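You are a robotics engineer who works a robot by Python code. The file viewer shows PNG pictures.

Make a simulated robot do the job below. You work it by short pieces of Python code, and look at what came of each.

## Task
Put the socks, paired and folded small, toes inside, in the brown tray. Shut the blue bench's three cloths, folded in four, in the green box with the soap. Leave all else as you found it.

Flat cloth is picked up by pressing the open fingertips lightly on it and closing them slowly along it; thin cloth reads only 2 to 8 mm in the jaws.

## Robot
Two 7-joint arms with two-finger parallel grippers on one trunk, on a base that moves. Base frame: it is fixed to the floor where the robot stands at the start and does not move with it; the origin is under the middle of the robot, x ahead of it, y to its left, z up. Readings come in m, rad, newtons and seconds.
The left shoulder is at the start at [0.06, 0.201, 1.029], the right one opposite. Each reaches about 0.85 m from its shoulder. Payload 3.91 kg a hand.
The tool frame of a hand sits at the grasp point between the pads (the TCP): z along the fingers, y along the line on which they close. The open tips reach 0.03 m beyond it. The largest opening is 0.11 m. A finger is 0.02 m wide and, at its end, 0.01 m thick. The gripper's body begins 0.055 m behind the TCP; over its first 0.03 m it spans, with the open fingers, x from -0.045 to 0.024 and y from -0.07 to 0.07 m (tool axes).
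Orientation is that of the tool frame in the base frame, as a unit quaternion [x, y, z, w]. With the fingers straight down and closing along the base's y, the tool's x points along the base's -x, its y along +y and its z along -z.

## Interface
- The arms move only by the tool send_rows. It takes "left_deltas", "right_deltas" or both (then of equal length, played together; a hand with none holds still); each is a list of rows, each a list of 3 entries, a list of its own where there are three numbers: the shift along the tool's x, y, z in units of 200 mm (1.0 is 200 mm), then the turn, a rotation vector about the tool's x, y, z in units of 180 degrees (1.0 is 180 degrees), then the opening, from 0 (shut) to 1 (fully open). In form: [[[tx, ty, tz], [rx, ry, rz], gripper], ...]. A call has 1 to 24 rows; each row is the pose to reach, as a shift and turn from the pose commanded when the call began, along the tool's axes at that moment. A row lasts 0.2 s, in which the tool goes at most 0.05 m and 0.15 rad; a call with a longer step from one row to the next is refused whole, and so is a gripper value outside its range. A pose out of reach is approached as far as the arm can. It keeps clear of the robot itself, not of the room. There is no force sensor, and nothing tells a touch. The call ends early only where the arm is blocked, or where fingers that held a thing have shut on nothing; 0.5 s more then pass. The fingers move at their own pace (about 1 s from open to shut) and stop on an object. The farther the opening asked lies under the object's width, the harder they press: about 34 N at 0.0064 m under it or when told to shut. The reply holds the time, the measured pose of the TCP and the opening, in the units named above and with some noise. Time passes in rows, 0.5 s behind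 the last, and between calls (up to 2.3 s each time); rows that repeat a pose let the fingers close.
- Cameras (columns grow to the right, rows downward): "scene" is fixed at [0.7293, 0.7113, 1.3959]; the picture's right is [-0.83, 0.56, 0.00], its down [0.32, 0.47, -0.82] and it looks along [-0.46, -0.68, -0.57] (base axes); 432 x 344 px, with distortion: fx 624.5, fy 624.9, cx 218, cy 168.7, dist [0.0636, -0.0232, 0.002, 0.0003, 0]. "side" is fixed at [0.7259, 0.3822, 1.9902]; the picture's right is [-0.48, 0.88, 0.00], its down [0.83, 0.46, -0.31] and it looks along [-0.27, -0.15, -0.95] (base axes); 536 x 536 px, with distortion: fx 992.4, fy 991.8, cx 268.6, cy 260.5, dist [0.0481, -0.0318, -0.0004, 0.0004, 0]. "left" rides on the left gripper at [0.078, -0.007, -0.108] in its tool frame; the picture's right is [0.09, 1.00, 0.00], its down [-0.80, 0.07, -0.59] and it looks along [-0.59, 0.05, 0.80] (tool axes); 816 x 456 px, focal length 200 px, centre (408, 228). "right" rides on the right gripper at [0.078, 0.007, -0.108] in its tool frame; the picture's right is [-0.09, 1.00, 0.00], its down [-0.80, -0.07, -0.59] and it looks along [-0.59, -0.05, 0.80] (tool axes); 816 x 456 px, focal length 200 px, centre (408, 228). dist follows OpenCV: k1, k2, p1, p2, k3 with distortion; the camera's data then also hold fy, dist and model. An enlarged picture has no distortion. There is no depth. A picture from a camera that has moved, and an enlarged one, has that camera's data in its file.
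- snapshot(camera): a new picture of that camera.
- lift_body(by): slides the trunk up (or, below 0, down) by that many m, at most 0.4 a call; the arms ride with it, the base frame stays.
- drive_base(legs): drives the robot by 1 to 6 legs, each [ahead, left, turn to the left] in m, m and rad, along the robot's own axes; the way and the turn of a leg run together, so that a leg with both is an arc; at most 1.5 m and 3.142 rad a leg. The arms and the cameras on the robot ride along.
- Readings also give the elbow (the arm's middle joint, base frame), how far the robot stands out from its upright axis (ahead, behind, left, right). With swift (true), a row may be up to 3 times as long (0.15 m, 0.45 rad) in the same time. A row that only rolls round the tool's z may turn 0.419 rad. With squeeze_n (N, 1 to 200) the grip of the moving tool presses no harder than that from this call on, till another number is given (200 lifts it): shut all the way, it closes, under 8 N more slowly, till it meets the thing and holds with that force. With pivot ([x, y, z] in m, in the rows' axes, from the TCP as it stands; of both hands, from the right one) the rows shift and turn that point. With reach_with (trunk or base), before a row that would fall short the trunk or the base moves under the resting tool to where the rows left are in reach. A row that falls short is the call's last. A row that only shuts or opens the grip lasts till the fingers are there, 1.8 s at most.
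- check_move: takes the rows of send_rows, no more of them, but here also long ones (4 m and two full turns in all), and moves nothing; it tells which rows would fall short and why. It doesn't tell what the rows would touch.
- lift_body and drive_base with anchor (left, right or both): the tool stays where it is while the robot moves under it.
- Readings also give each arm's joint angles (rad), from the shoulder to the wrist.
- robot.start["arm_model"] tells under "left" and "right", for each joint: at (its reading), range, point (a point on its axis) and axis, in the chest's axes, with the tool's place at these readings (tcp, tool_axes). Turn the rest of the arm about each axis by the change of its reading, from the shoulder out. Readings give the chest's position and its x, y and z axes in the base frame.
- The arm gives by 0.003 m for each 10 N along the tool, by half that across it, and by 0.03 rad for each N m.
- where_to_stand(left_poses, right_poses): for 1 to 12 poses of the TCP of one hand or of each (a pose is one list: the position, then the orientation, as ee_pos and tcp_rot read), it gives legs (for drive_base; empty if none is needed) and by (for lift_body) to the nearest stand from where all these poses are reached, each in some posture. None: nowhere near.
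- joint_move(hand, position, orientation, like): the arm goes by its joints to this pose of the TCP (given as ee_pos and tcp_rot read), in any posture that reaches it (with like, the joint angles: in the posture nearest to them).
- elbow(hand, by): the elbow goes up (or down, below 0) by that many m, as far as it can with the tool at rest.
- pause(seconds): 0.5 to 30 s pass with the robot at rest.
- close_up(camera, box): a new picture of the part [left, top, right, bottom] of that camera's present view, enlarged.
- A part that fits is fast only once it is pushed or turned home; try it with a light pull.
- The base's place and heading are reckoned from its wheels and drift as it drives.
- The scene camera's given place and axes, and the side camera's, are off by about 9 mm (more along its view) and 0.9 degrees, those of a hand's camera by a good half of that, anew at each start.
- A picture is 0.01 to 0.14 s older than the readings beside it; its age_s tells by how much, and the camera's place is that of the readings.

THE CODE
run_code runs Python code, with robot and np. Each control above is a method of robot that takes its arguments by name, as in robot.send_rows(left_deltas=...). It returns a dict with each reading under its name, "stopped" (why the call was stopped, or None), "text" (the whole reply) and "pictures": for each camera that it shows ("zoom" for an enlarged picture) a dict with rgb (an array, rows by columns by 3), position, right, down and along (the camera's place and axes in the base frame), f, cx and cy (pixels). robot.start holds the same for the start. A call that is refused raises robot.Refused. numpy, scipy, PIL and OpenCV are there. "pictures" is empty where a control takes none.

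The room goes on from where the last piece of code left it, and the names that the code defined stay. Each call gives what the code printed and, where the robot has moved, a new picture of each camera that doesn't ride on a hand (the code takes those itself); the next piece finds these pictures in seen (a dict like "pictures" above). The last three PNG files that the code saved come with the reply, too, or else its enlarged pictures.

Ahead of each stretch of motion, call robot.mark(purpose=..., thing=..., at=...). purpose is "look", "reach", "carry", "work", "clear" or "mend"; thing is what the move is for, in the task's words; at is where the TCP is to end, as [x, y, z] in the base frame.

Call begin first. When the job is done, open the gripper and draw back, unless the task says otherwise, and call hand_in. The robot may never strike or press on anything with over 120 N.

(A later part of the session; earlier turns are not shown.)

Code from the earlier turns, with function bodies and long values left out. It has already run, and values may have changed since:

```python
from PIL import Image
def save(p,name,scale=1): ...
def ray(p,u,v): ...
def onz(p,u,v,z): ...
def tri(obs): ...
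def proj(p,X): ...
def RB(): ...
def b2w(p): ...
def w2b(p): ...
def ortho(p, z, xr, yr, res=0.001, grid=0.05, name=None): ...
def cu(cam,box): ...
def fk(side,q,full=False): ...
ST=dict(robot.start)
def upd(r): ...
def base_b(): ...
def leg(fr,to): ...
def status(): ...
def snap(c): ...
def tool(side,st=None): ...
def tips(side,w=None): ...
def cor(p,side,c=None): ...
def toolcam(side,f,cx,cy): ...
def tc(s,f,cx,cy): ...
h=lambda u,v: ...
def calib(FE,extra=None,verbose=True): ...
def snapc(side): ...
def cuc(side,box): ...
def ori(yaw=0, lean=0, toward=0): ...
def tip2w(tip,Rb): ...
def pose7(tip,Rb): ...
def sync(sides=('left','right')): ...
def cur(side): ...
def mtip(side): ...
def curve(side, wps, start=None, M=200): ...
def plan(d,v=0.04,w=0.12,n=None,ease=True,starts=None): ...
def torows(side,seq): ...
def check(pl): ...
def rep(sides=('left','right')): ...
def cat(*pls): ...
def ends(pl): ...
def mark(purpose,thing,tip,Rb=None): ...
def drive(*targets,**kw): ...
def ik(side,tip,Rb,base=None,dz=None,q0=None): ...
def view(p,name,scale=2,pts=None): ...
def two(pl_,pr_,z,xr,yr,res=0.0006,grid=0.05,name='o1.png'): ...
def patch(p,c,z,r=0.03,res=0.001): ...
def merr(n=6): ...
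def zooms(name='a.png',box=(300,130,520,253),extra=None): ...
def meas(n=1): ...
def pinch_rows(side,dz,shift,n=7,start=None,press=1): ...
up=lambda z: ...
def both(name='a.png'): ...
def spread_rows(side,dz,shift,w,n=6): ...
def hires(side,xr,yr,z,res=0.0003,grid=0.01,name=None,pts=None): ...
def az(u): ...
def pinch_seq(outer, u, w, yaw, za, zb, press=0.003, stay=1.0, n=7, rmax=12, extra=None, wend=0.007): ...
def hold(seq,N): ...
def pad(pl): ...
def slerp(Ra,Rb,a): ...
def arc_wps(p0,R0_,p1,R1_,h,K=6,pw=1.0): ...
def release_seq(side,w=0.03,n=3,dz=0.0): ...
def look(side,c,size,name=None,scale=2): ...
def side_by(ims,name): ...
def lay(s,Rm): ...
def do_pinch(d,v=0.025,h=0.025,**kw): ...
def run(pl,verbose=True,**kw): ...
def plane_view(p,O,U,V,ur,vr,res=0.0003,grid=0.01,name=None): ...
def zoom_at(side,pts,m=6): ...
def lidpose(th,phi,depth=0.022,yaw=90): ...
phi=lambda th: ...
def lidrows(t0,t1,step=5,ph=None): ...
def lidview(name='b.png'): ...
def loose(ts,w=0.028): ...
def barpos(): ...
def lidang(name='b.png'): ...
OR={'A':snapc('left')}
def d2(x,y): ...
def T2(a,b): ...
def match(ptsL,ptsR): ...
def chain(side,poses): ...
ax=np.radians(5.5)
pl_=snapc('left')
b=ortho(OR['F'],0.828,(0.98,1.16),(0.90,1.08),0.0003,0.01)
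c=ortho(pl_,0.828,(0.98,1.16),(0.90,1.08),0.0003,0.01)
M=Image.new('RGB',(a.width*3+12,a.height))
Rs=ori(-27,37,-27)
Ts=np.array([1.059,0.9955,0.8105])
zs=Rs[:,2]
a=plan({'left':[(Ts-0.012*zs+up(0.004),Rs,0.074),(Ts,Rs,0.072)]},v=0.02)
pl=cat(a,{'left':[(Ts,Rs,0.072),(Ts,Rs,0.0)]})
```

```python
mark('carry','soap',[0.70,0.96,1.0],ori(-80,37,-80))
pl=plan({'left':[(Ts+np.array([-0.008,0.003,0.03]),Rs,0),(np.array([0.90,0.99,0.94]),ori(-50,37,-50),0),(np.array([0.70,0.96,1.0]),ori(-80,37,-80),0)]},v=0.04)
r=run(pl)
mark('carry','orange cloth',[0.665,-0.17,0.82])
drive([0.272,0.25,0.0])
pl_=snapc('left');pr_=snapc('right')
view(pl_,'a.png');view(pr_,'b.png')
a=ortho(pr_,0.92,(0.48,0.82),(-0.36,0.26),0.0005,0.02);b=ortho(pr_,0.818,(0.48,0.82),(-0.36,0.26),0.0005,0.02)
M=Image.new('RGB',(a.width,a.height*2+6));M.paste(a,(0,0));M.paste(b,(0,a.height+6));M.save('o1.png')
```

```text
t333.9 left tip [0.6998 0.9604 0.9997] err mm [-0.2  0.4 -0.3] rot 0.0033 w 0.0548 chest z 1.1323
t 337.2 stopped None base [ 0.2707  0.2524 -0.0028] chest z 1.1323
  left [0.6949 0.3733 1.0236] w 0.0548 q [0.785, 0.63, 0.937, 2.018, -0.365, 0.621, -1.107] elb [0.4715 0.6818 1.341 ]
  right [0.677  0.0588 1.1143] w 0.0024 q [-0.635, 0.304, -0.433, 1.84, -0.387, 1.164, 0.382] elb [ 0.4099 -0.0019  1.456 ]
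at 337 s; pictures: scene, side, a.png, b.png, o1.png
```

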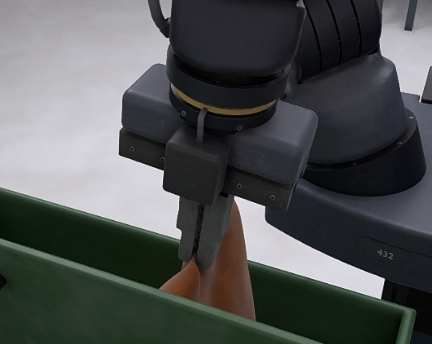

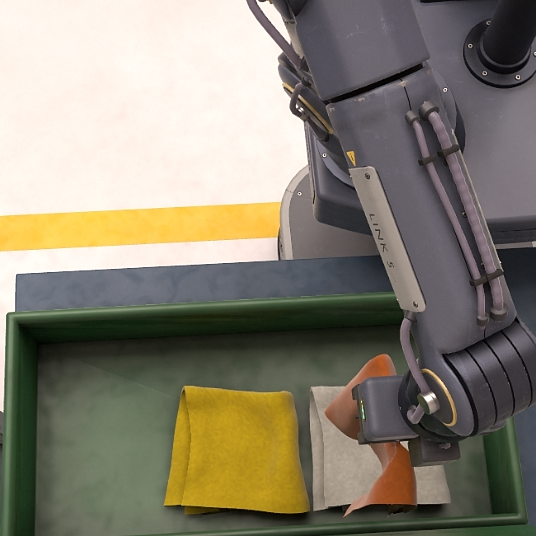

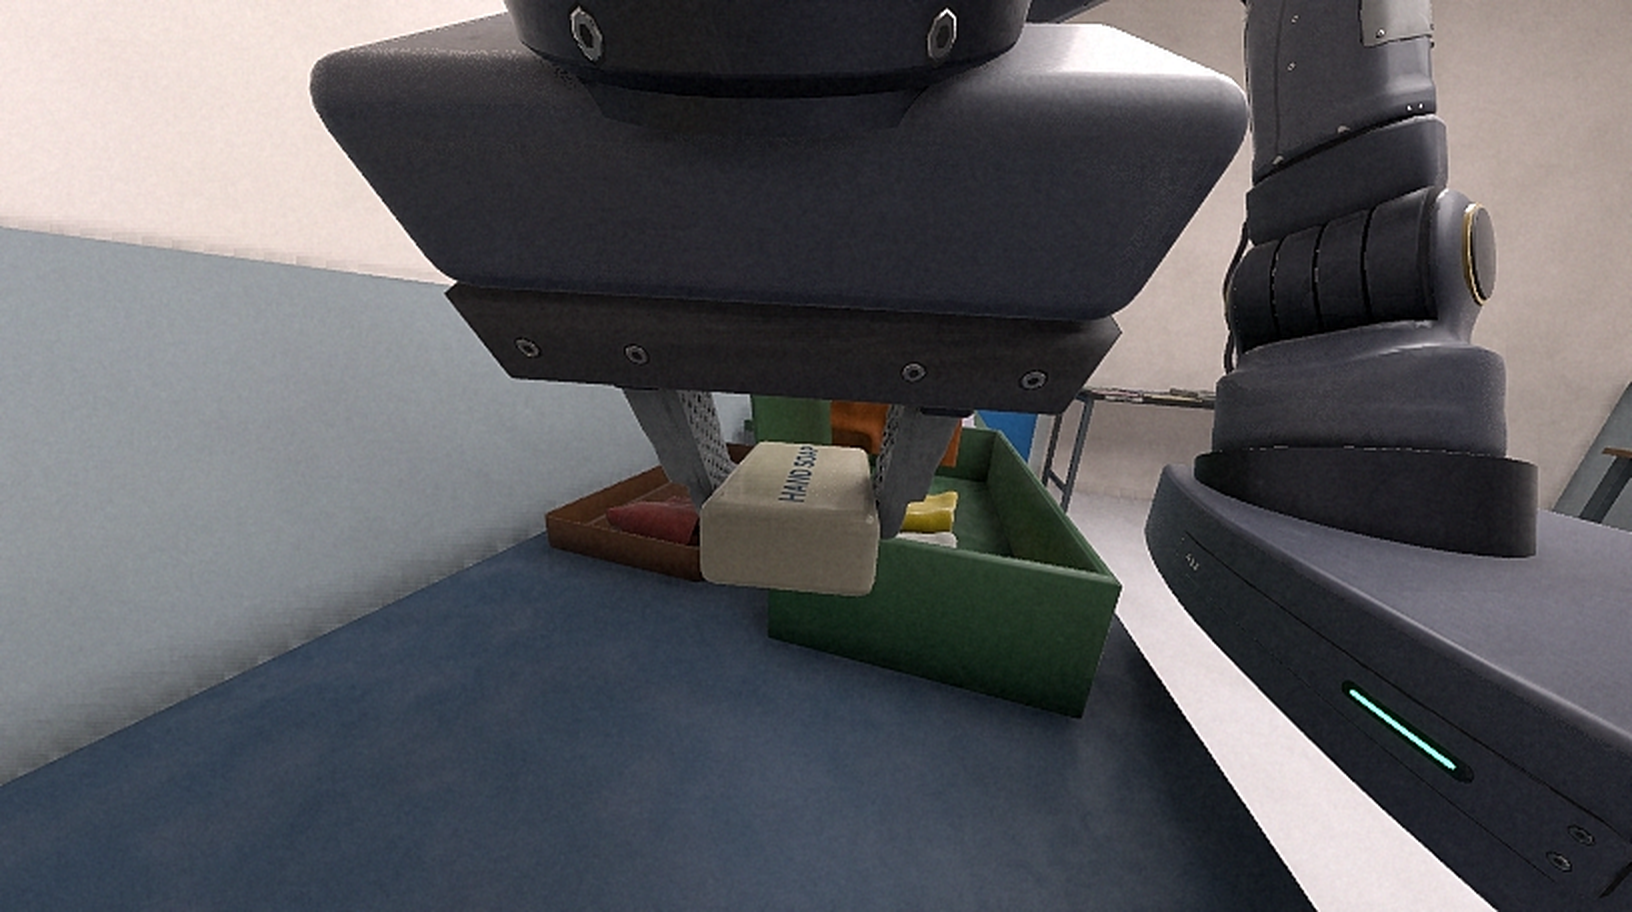

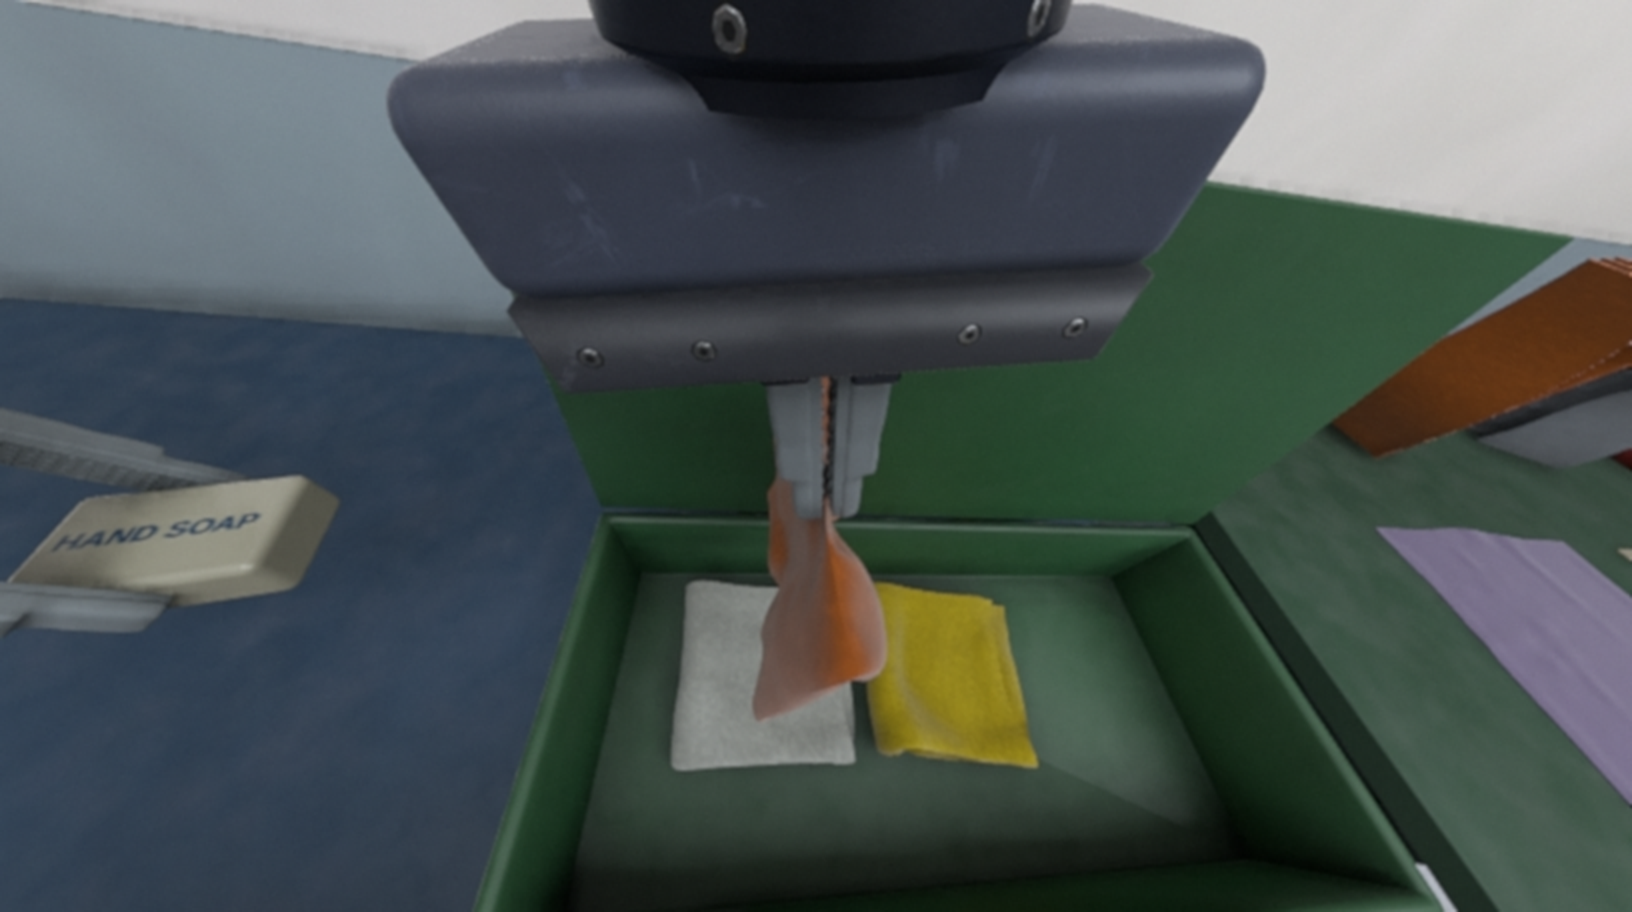

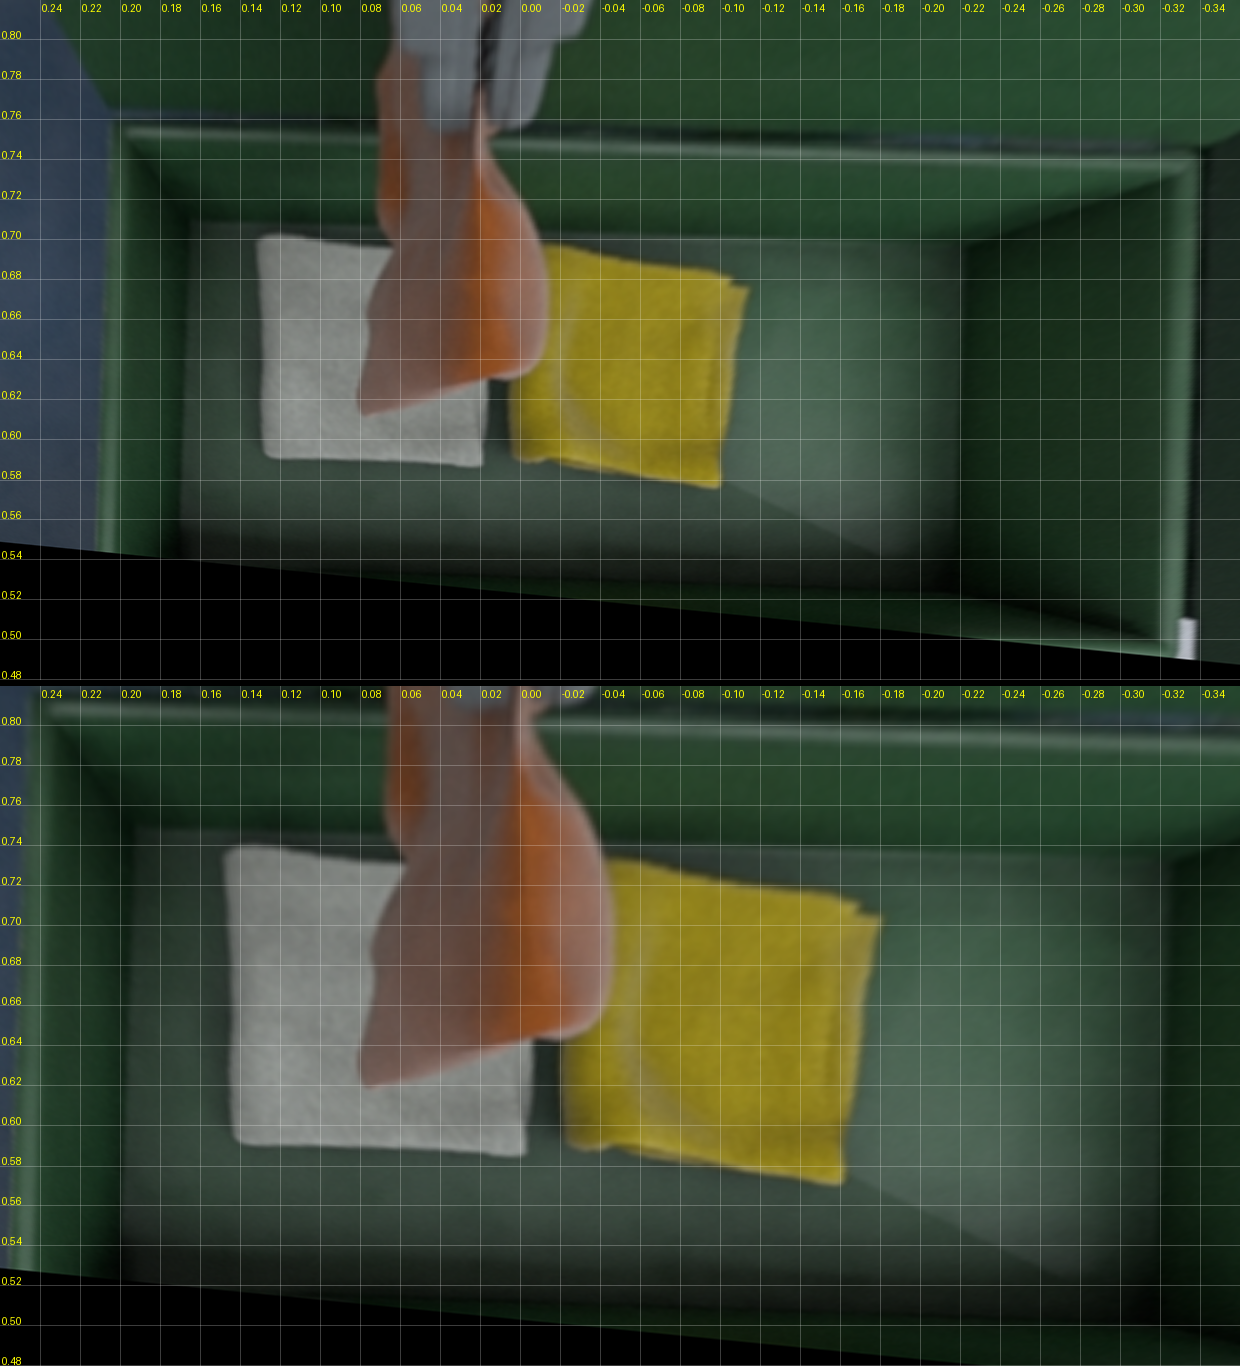

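```python
X0=0.648
mark('carry','orange cloth',[X0,-0.175,0.833],ori(-2,30,-90))
wp=[(np.array([0.66,-0.10,1.075]),ori(-1,9,-90),0),(np.array([X0,-0.215,1.02]),ori(-2,10,-90),0),(np.array([X0,-0.25,0.978]),ori(-2,10,-90),0)]
a=plan({'right':wp},v=0.035)
b=plan({'right':[(np.array([X0,-0.305,0.969]),ori(-2,12,-90),0)]},v=0.015,starts={'right':a['right'][-1]})
r=run(cat(a,b));status()
_,a=look('right',cur('right')[0]+np.array([-0.02,0,-0.06]),0.40,'a.png')
Image.fromarray(robot.close_up(camera='side',box=[0,300,236,536])['pictures']['zoom']['rgb']).resize((900,900),Image.LANCZOS).save('b.png')
```

```text
t341.5 right tip [ 0.6479 -0.3033  0.9693] err mm [-0.1  1.7  0.3] rot 0.0026 w 0.0024 chest z 1.1323
t 341.5 stopped None base [ 0.2704  0.255  -0.0058] chest z 1.1323
  left [0.695  0.3747 1.0235] w 0.0548 q [0.785, 0.63, 0.937, 2.018, -0.365, 0.621, -1.107] elb [0.4715 0.6818 1.341 ]
  right [ 0.6479 -0.297   0.9986] w 0.0024 q [0.257, 0.469, -0.599, 1.628, -0.211, 0.728, -0.588] elb [ 0.4766 -0.0858  1.402 ]
at 342 s; pictures: scene, side, a.png, b.png
```

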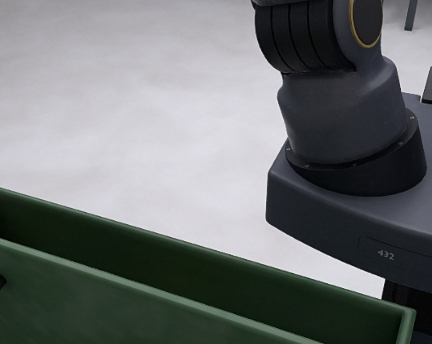

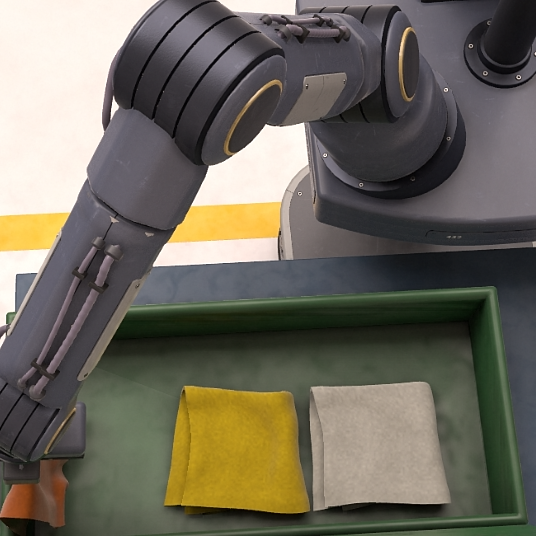

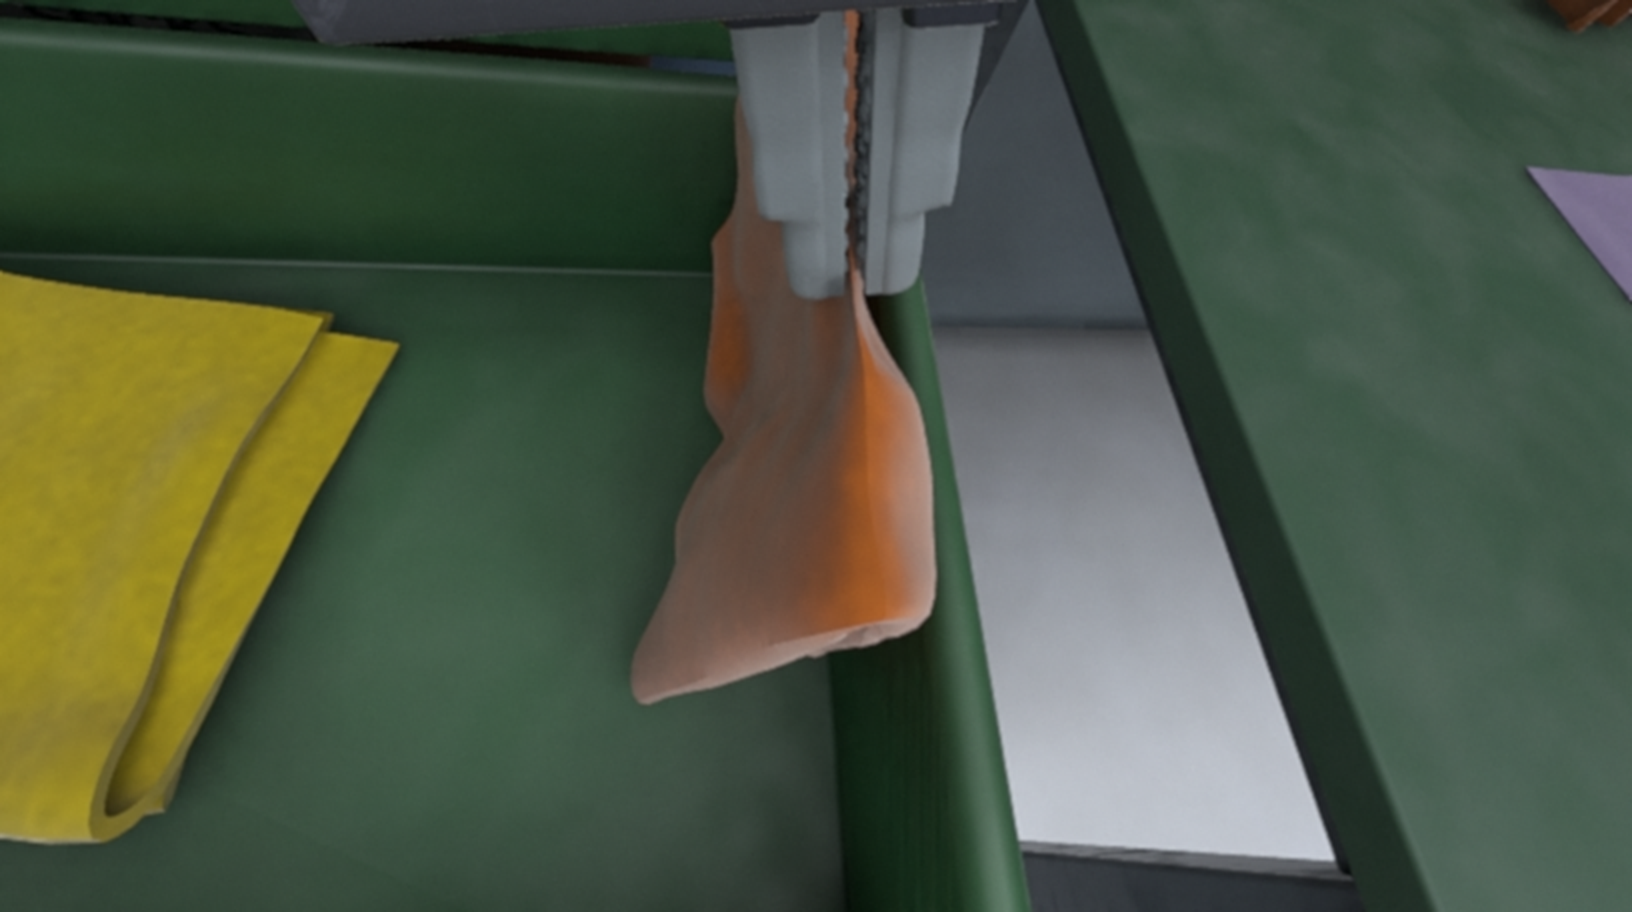

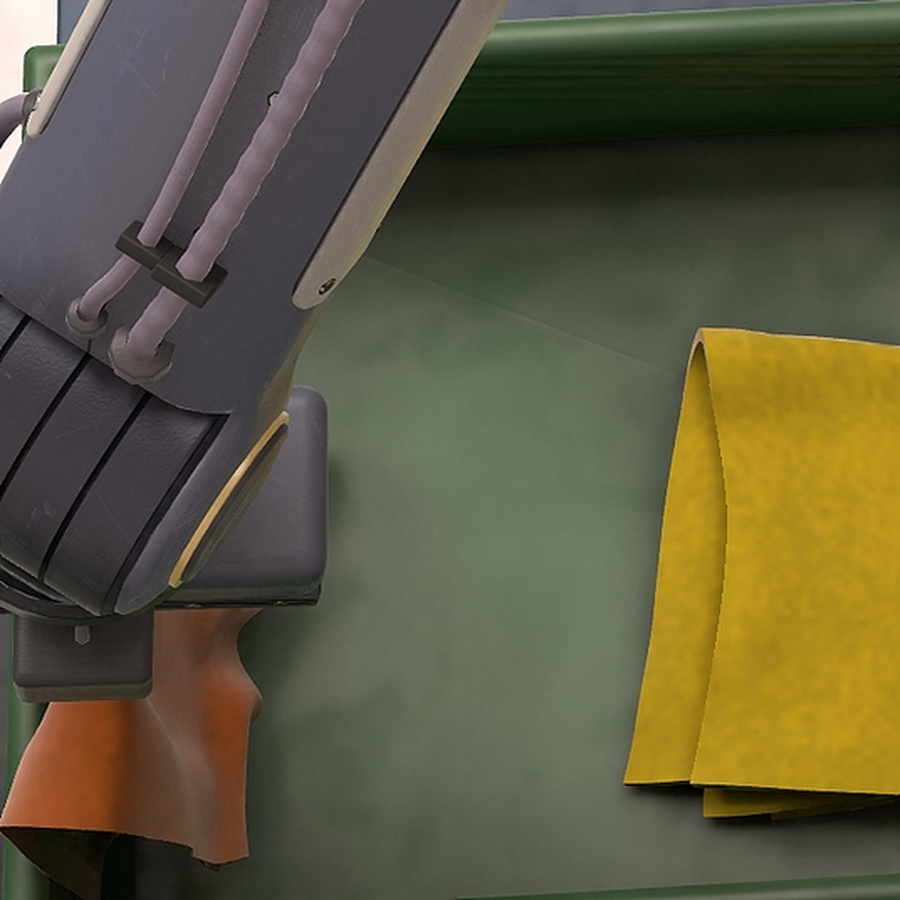

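```python
zr,_=look('right',cur('right')[0]+np.array([-0.02,0,-0.06]),0.40)
print(w2b(onz(zr,*d2(645,700),0.83)),w2b(onz(zr,*d2(830,650),0.812)))
wp=[(np.array([X0,-0.283,0.951]),ori(-2,15,-90),0),(np.array([X0,-0.245,0.926]),ori(-2,21,-90),0),(np.array([X0,-0.205,0.888]),ori(-2,27,-90),0),(np.array([X0,-0.178,0.853]),ori(-2,32,-90),0),(np.array([X0,-0.170,0.834]),ori(-2,34,-90),0)]
r=run(plan({'right':wp},v=0.018));status()
_,a=look('right',cur('right')[0]+np.array([-0.02,-0.05,-0.01]),0.36,'a.png')
Image.fromarray(robot.close_up(camera='side',box=[0,300,236,536])['pictures']['zoom']['rgb']).resize((900,900),Image.LANCZOS).save('b.png')
```

```text
[ 0.5877 -0.2675  0.83  ] [ 0.597  -0.3252  0.812 ]
 t344.7 right tip [ 0.6483 -0.1676  0.8346] err mm [0.3 2.4 0.6] rot 0.0015 w 0.0024 chest z 1.1321
t 344.7 stopped None base [ 0.2704  0.255  -0.0058] chest z 1.1321
  left [0.695  0.3757 1.0234] w 0.0548 q [0.787, 0.628, 0.939, 2.018, -0.363, 0.621, -1.107] elb [0.4715 0.6818 1.341 ]
  right [ 0.6483 -0.1509  0.8595] w 0.0024 q [-0.419, 1.201, -1.016, 2.023, -0.248, 0.094, 0.215] elb [0.6169 0.1319 1.291 ]
at 345 s; pictures: scene, side, a.png, b.png
```

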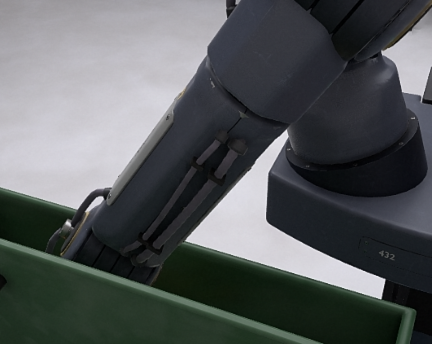

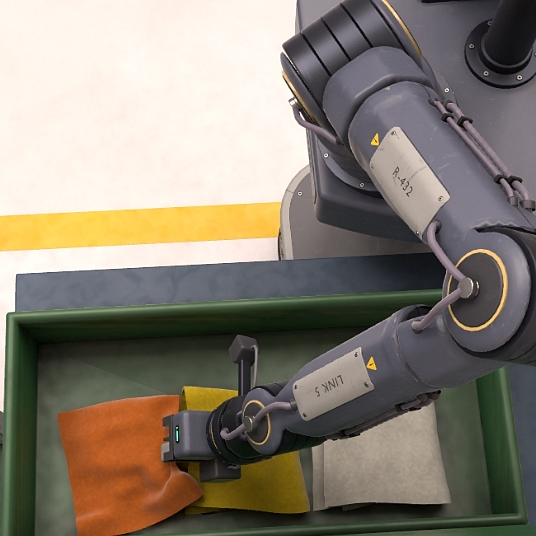

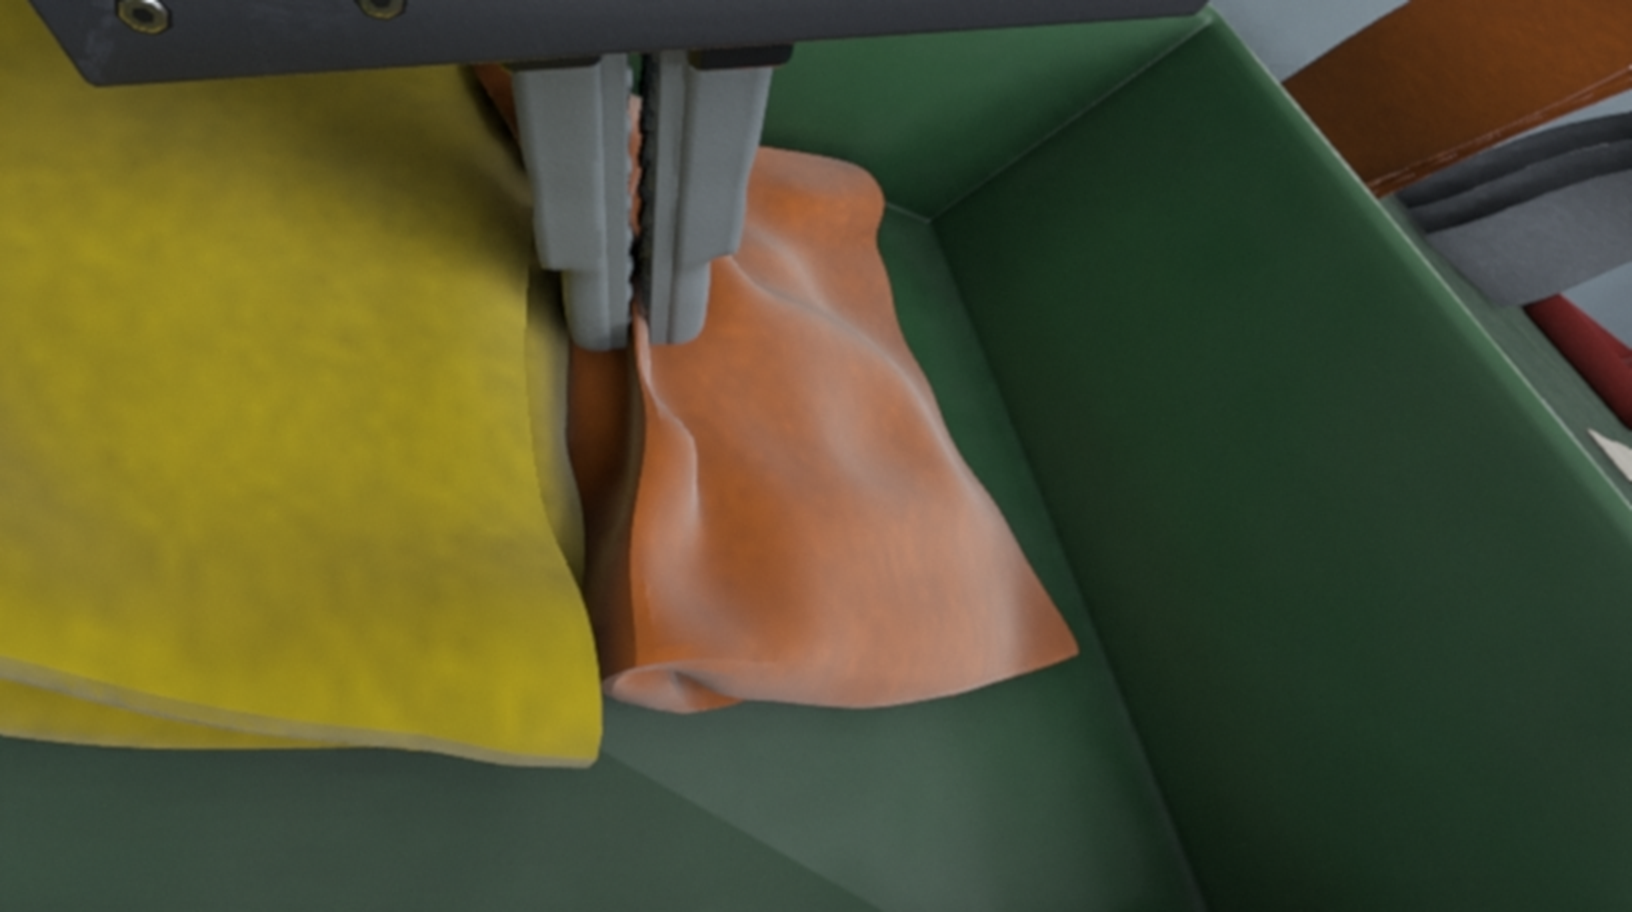

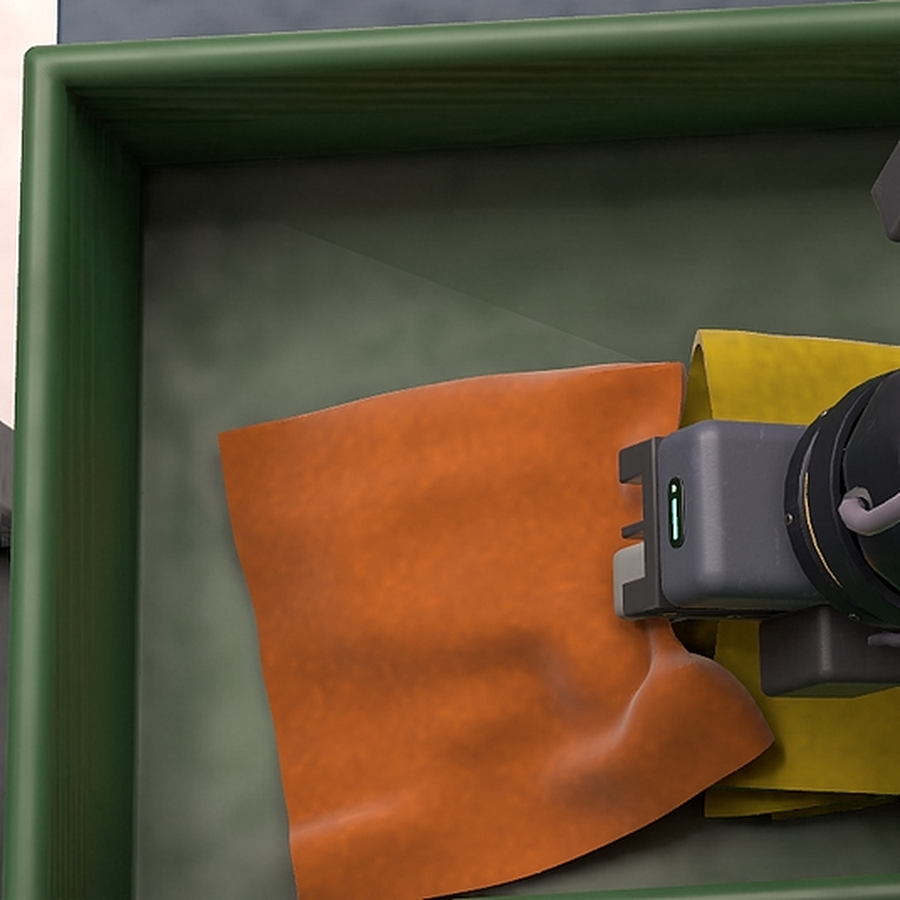

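```python
_,a=look('right',(0.59,-0.22,0.815),0.18,'a.png')
hires('right',(0.55,0.76),(-0.34,-0.12),0.814,0.00025,0.01,name='o1.png')
Image.fromarray(robot.close_up(camera='side',box=[50,380,220,536])['pictures']['zoom']['rgb']).resize((1000,1000),Image.LANCZOS).save('b.png')
```

```text
at 345 s; pictures: a.png, o1.png, b.png
```

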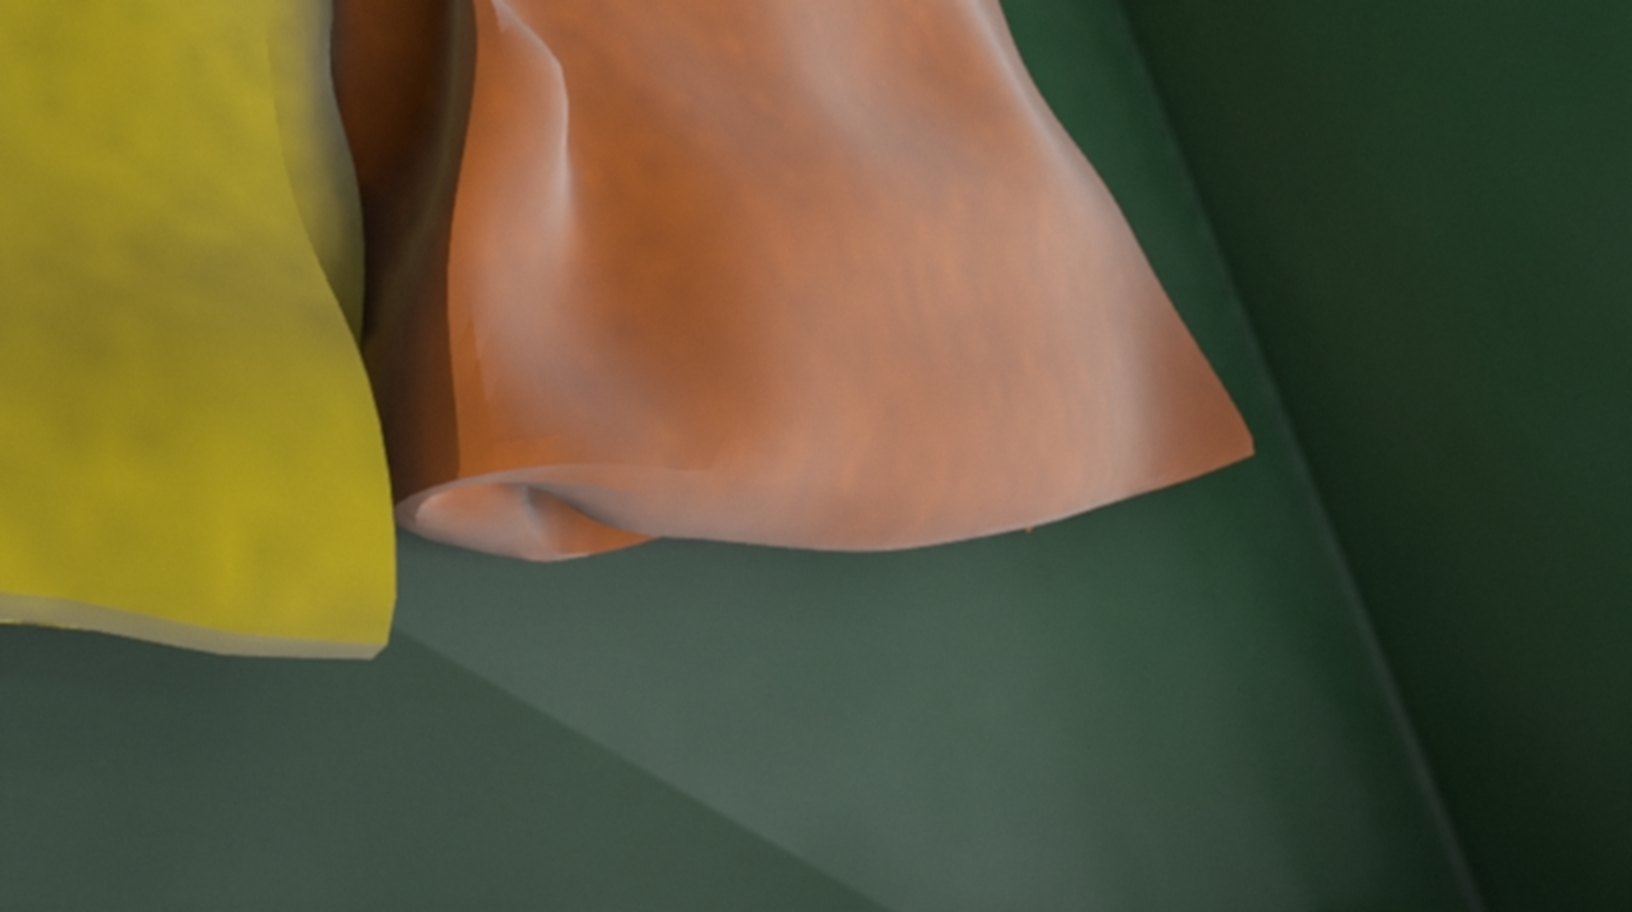

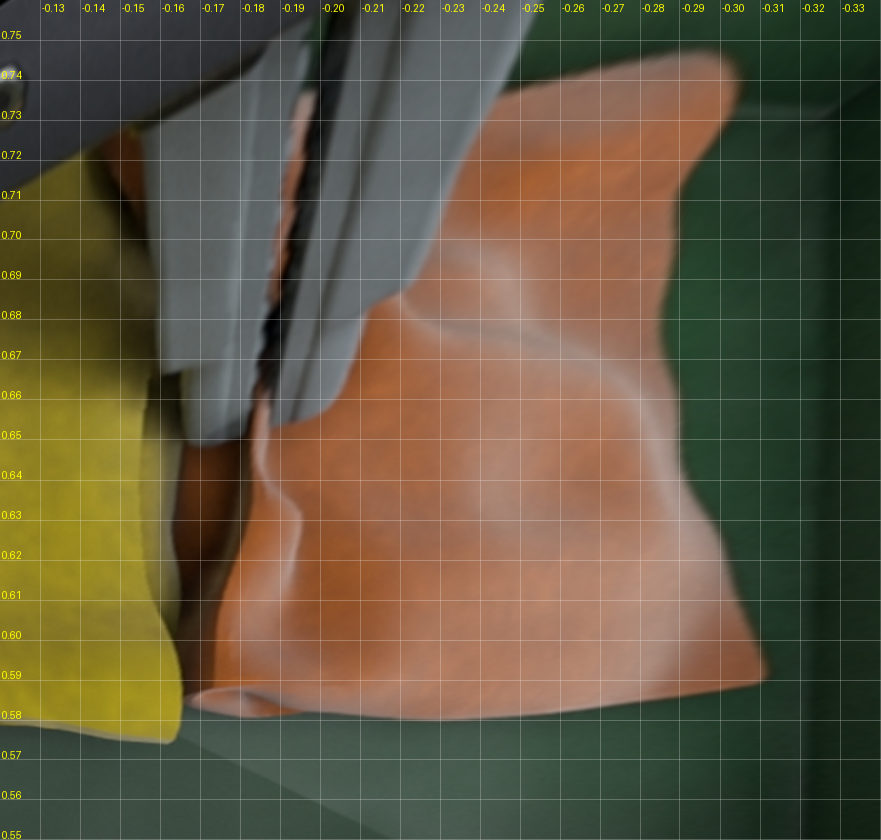

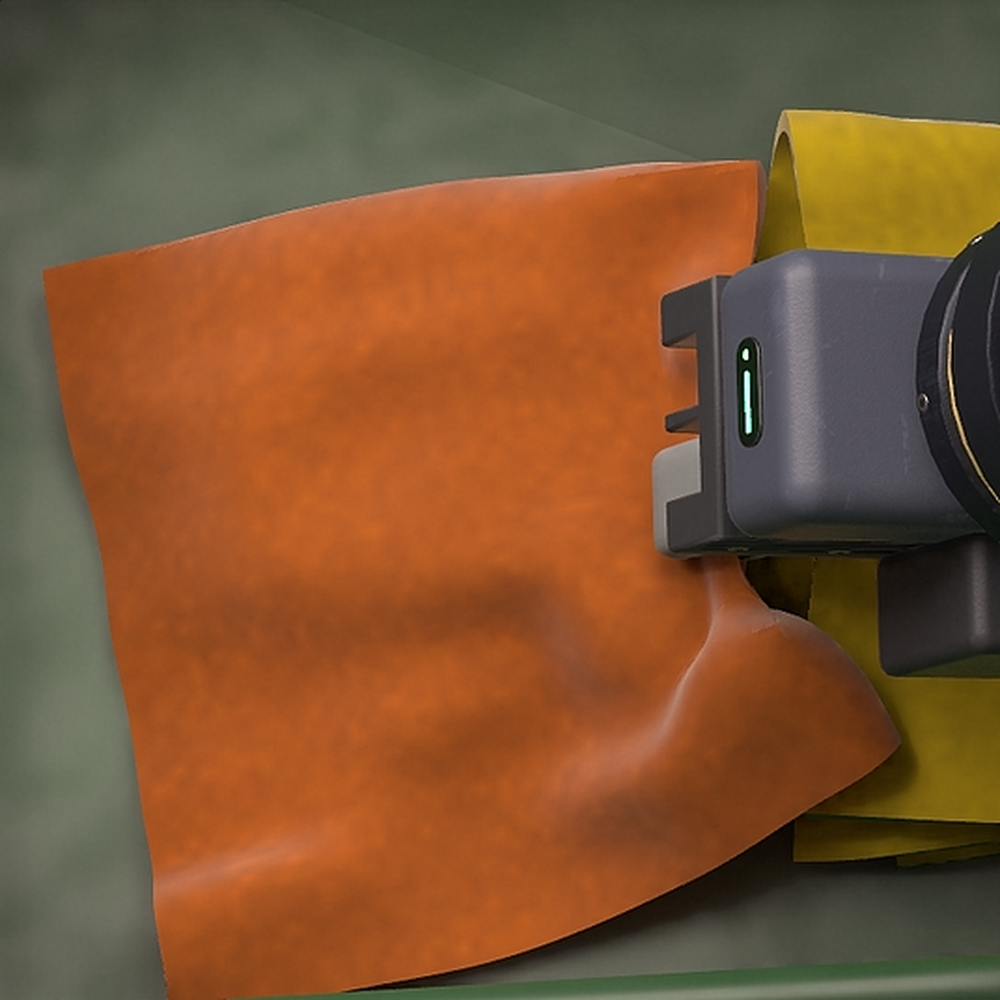

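```python
mark('mend','orange cloth',[0.60,-0.24,0.99])
wp=[(np.array([X0,-0.195,0.885]),ori(-2,25,-90),0),(np.array([0.644,-0.225,0.95]),ori(-4,13,-90),0),(np.array([0.635,-0.235,0.99]),ori(-18,4,-90),0),(np.array([0.62,-0.238,0.995]),ori(-60),0),(np.array([0.585,-0.242,0.985]),ori(-92),0)]
r=run(plan({'right':wp},v=0.025,w=0.12));status()
pr_=snapc('right');view(pr_,'a.png')
Image.fromarray(robot.close_up(camera='side',box=[0,300,236,536])['pictures']['zoom']['rgb']).resize((900,900),Image.LANCZOS).save('b.png')
a=ortho(pr_,0.92,(0.46,0.78),(-0.36,-0.10),0.0005,0.02);b=ortho(pr_,0.813,(0.46,0.78),(-0.36,-0.10),0.0005,0.02)
M=Image.new('RGB',(a.width*2+6,a.height));M.paste(a,(0,0));M.paste(b,(a.width+6,0));M.save('o1.png')
```

```text
t349.2 right tip [ 0.5846 -0.2405  0.985 ] err mm [-0.4  1.5  0. ] rot 0.0017 w 0.0024 chest z 1.1321
t 349.2 stopped None base [ 0.2704  0.255  -0.0058] chest z 1.1321
  left [0.6949 0.3749 1.0235] w 0.0548 q [0.785, 0.63, 0.937, 2.016, -0.363, 0.621, -1.107] elb [0.4715 0.6818 1.341 ]
  right [ 0.5846 -0.2405  1.015 ] w 0.0024 q [-0.012, 0.356, -0.967, 1.824, 0.098, 0.833, 0.661] elb [ 0.4459 -0.0538  1.43  ]
at 350 s; pictures: scene, side, a.png, b.png, o1.png
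```

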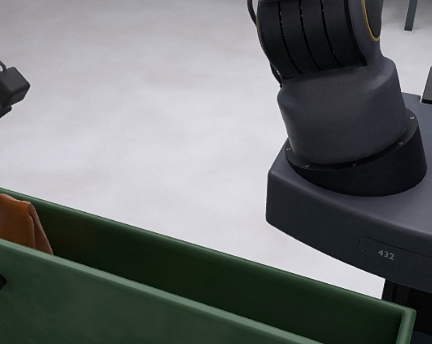

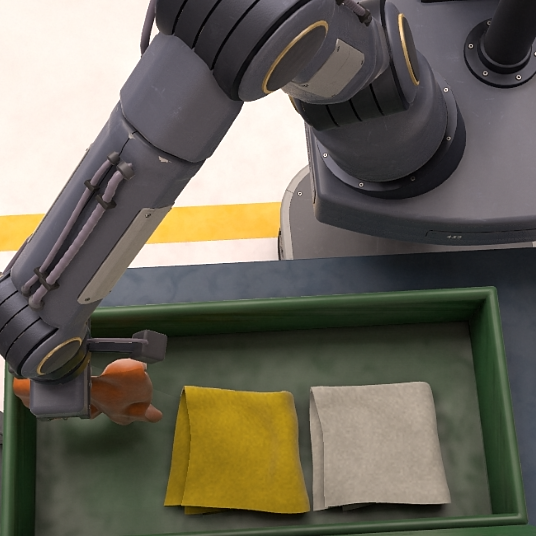

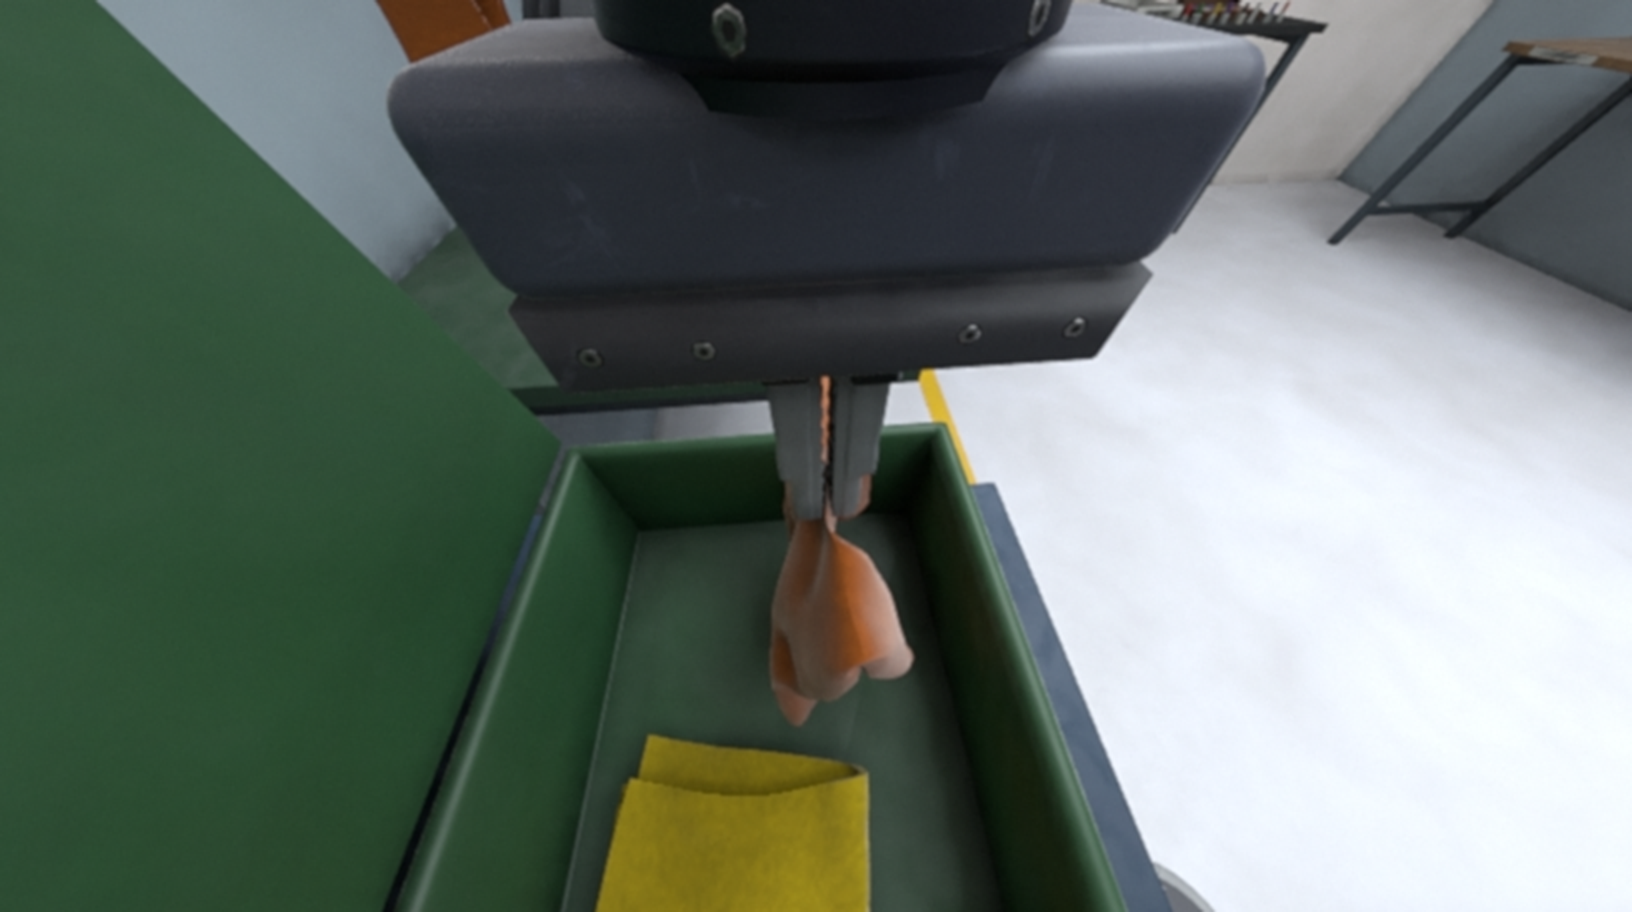

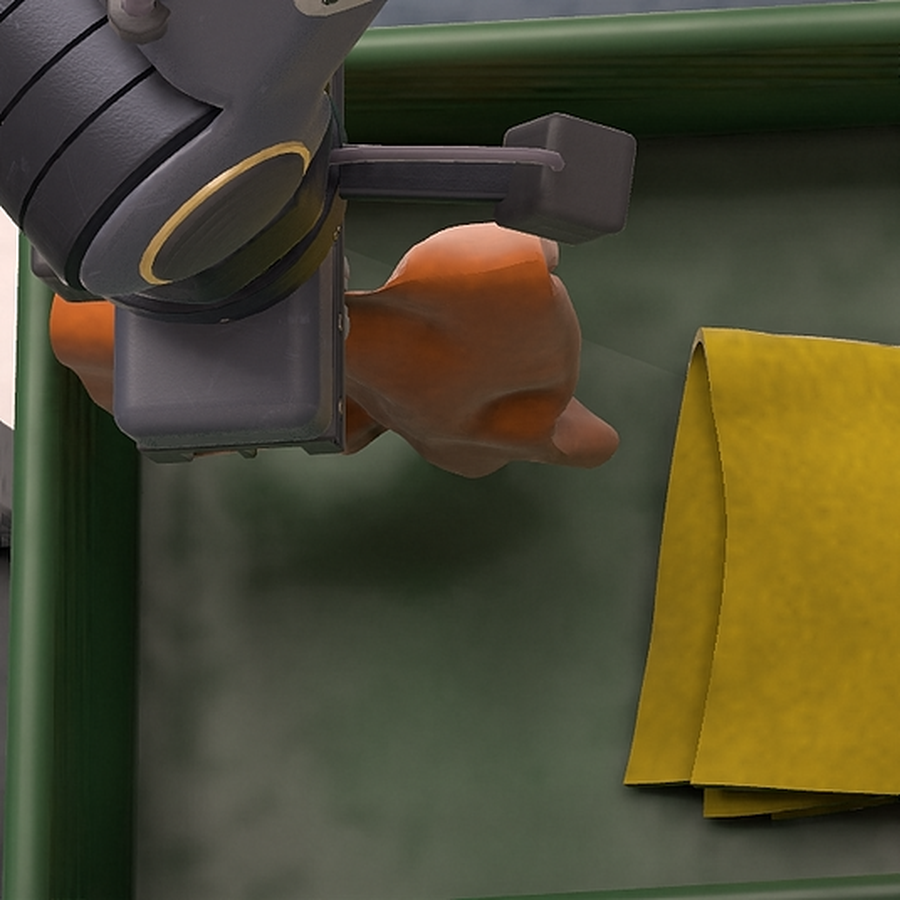

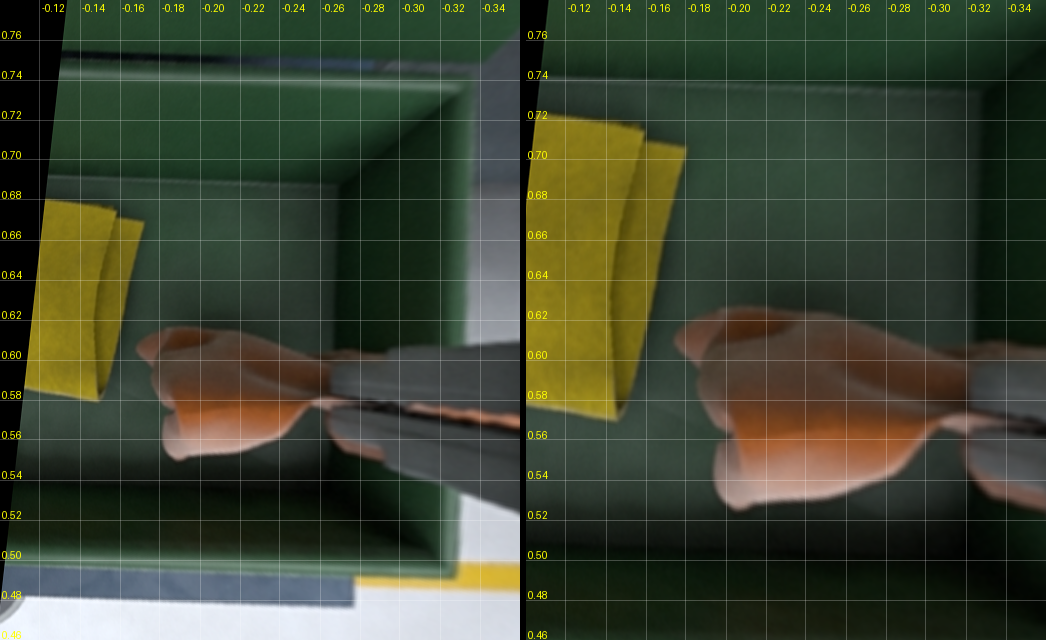

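```python
Y0=-0.241
mark('carry','orange cloth',[0.704,Y0,0.826],ori(-92,24,0))
a=plan({'right':[(np.array([0.555,Y0,0.975]),ori(-92),0),(np.array([0.53,Y0,0.968]),ori(-92),0)]},v=0.015)
wp=[(np.array([0.558,Y0,0.953]),ori(-92),0),(np.array([0.605,Y0,0.931]),ori(-92,4,-2),0),(np.array([0.657,Y0-0.001,0.89]),ori(-92,12,-2),0),(np.array([0.691,Y0-0.002,0.85]),ori(-92,20,-2),0),(np.array([0.704,Y0-0.002,0.828]),ori(-92,24,-2),0)]
b=plan({'right':wp},v=0.018,starts={'right':a['right'][-1]})
r=run(cat(a,b));status()
_,a=look('right',cur('right')[0]+np.array([-0.05,0.02,-0.01]),0.36,'a.png')
Image.fromarray(robot.close_up(camera='side',box=[0,300,236,536])['pictures']['zoom']['rgb']).resize((900,900),Image.LANCZOS).save('b.png')
hires('right',(0.52,0.76),(-0.34,-0.12),0.815,0.00028,0.01,name='o1.png')
```

```text
t354.6 right tip [ 0.7042 -0.2413  0.8286] err mm [0.2 1.7 0.6] rot 0.0027 w 0.0024 chest z 1.1321
t 354.6 stopped None base [ 0.2704  0.255  -0.0058] chest z 1.1321
  left [0.6949 0.3746 1.0235] w 0.0548 q [0.785, 0.63, 0.937, 2.018, -0.363, 0.621, -1.107] elb [0.4715 0.6818 1.341 ]
  right [ 0.692  -0.2409  0.856 ] w 0.0024 q [0.775, 0.695, -0.072, 1.77, 0.74, 0.178, 0.017] elb [ 0.4828 -0.178   1.324 ]
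at 355 s; pictures: scene, side, a.png, b.png, o1.png
```

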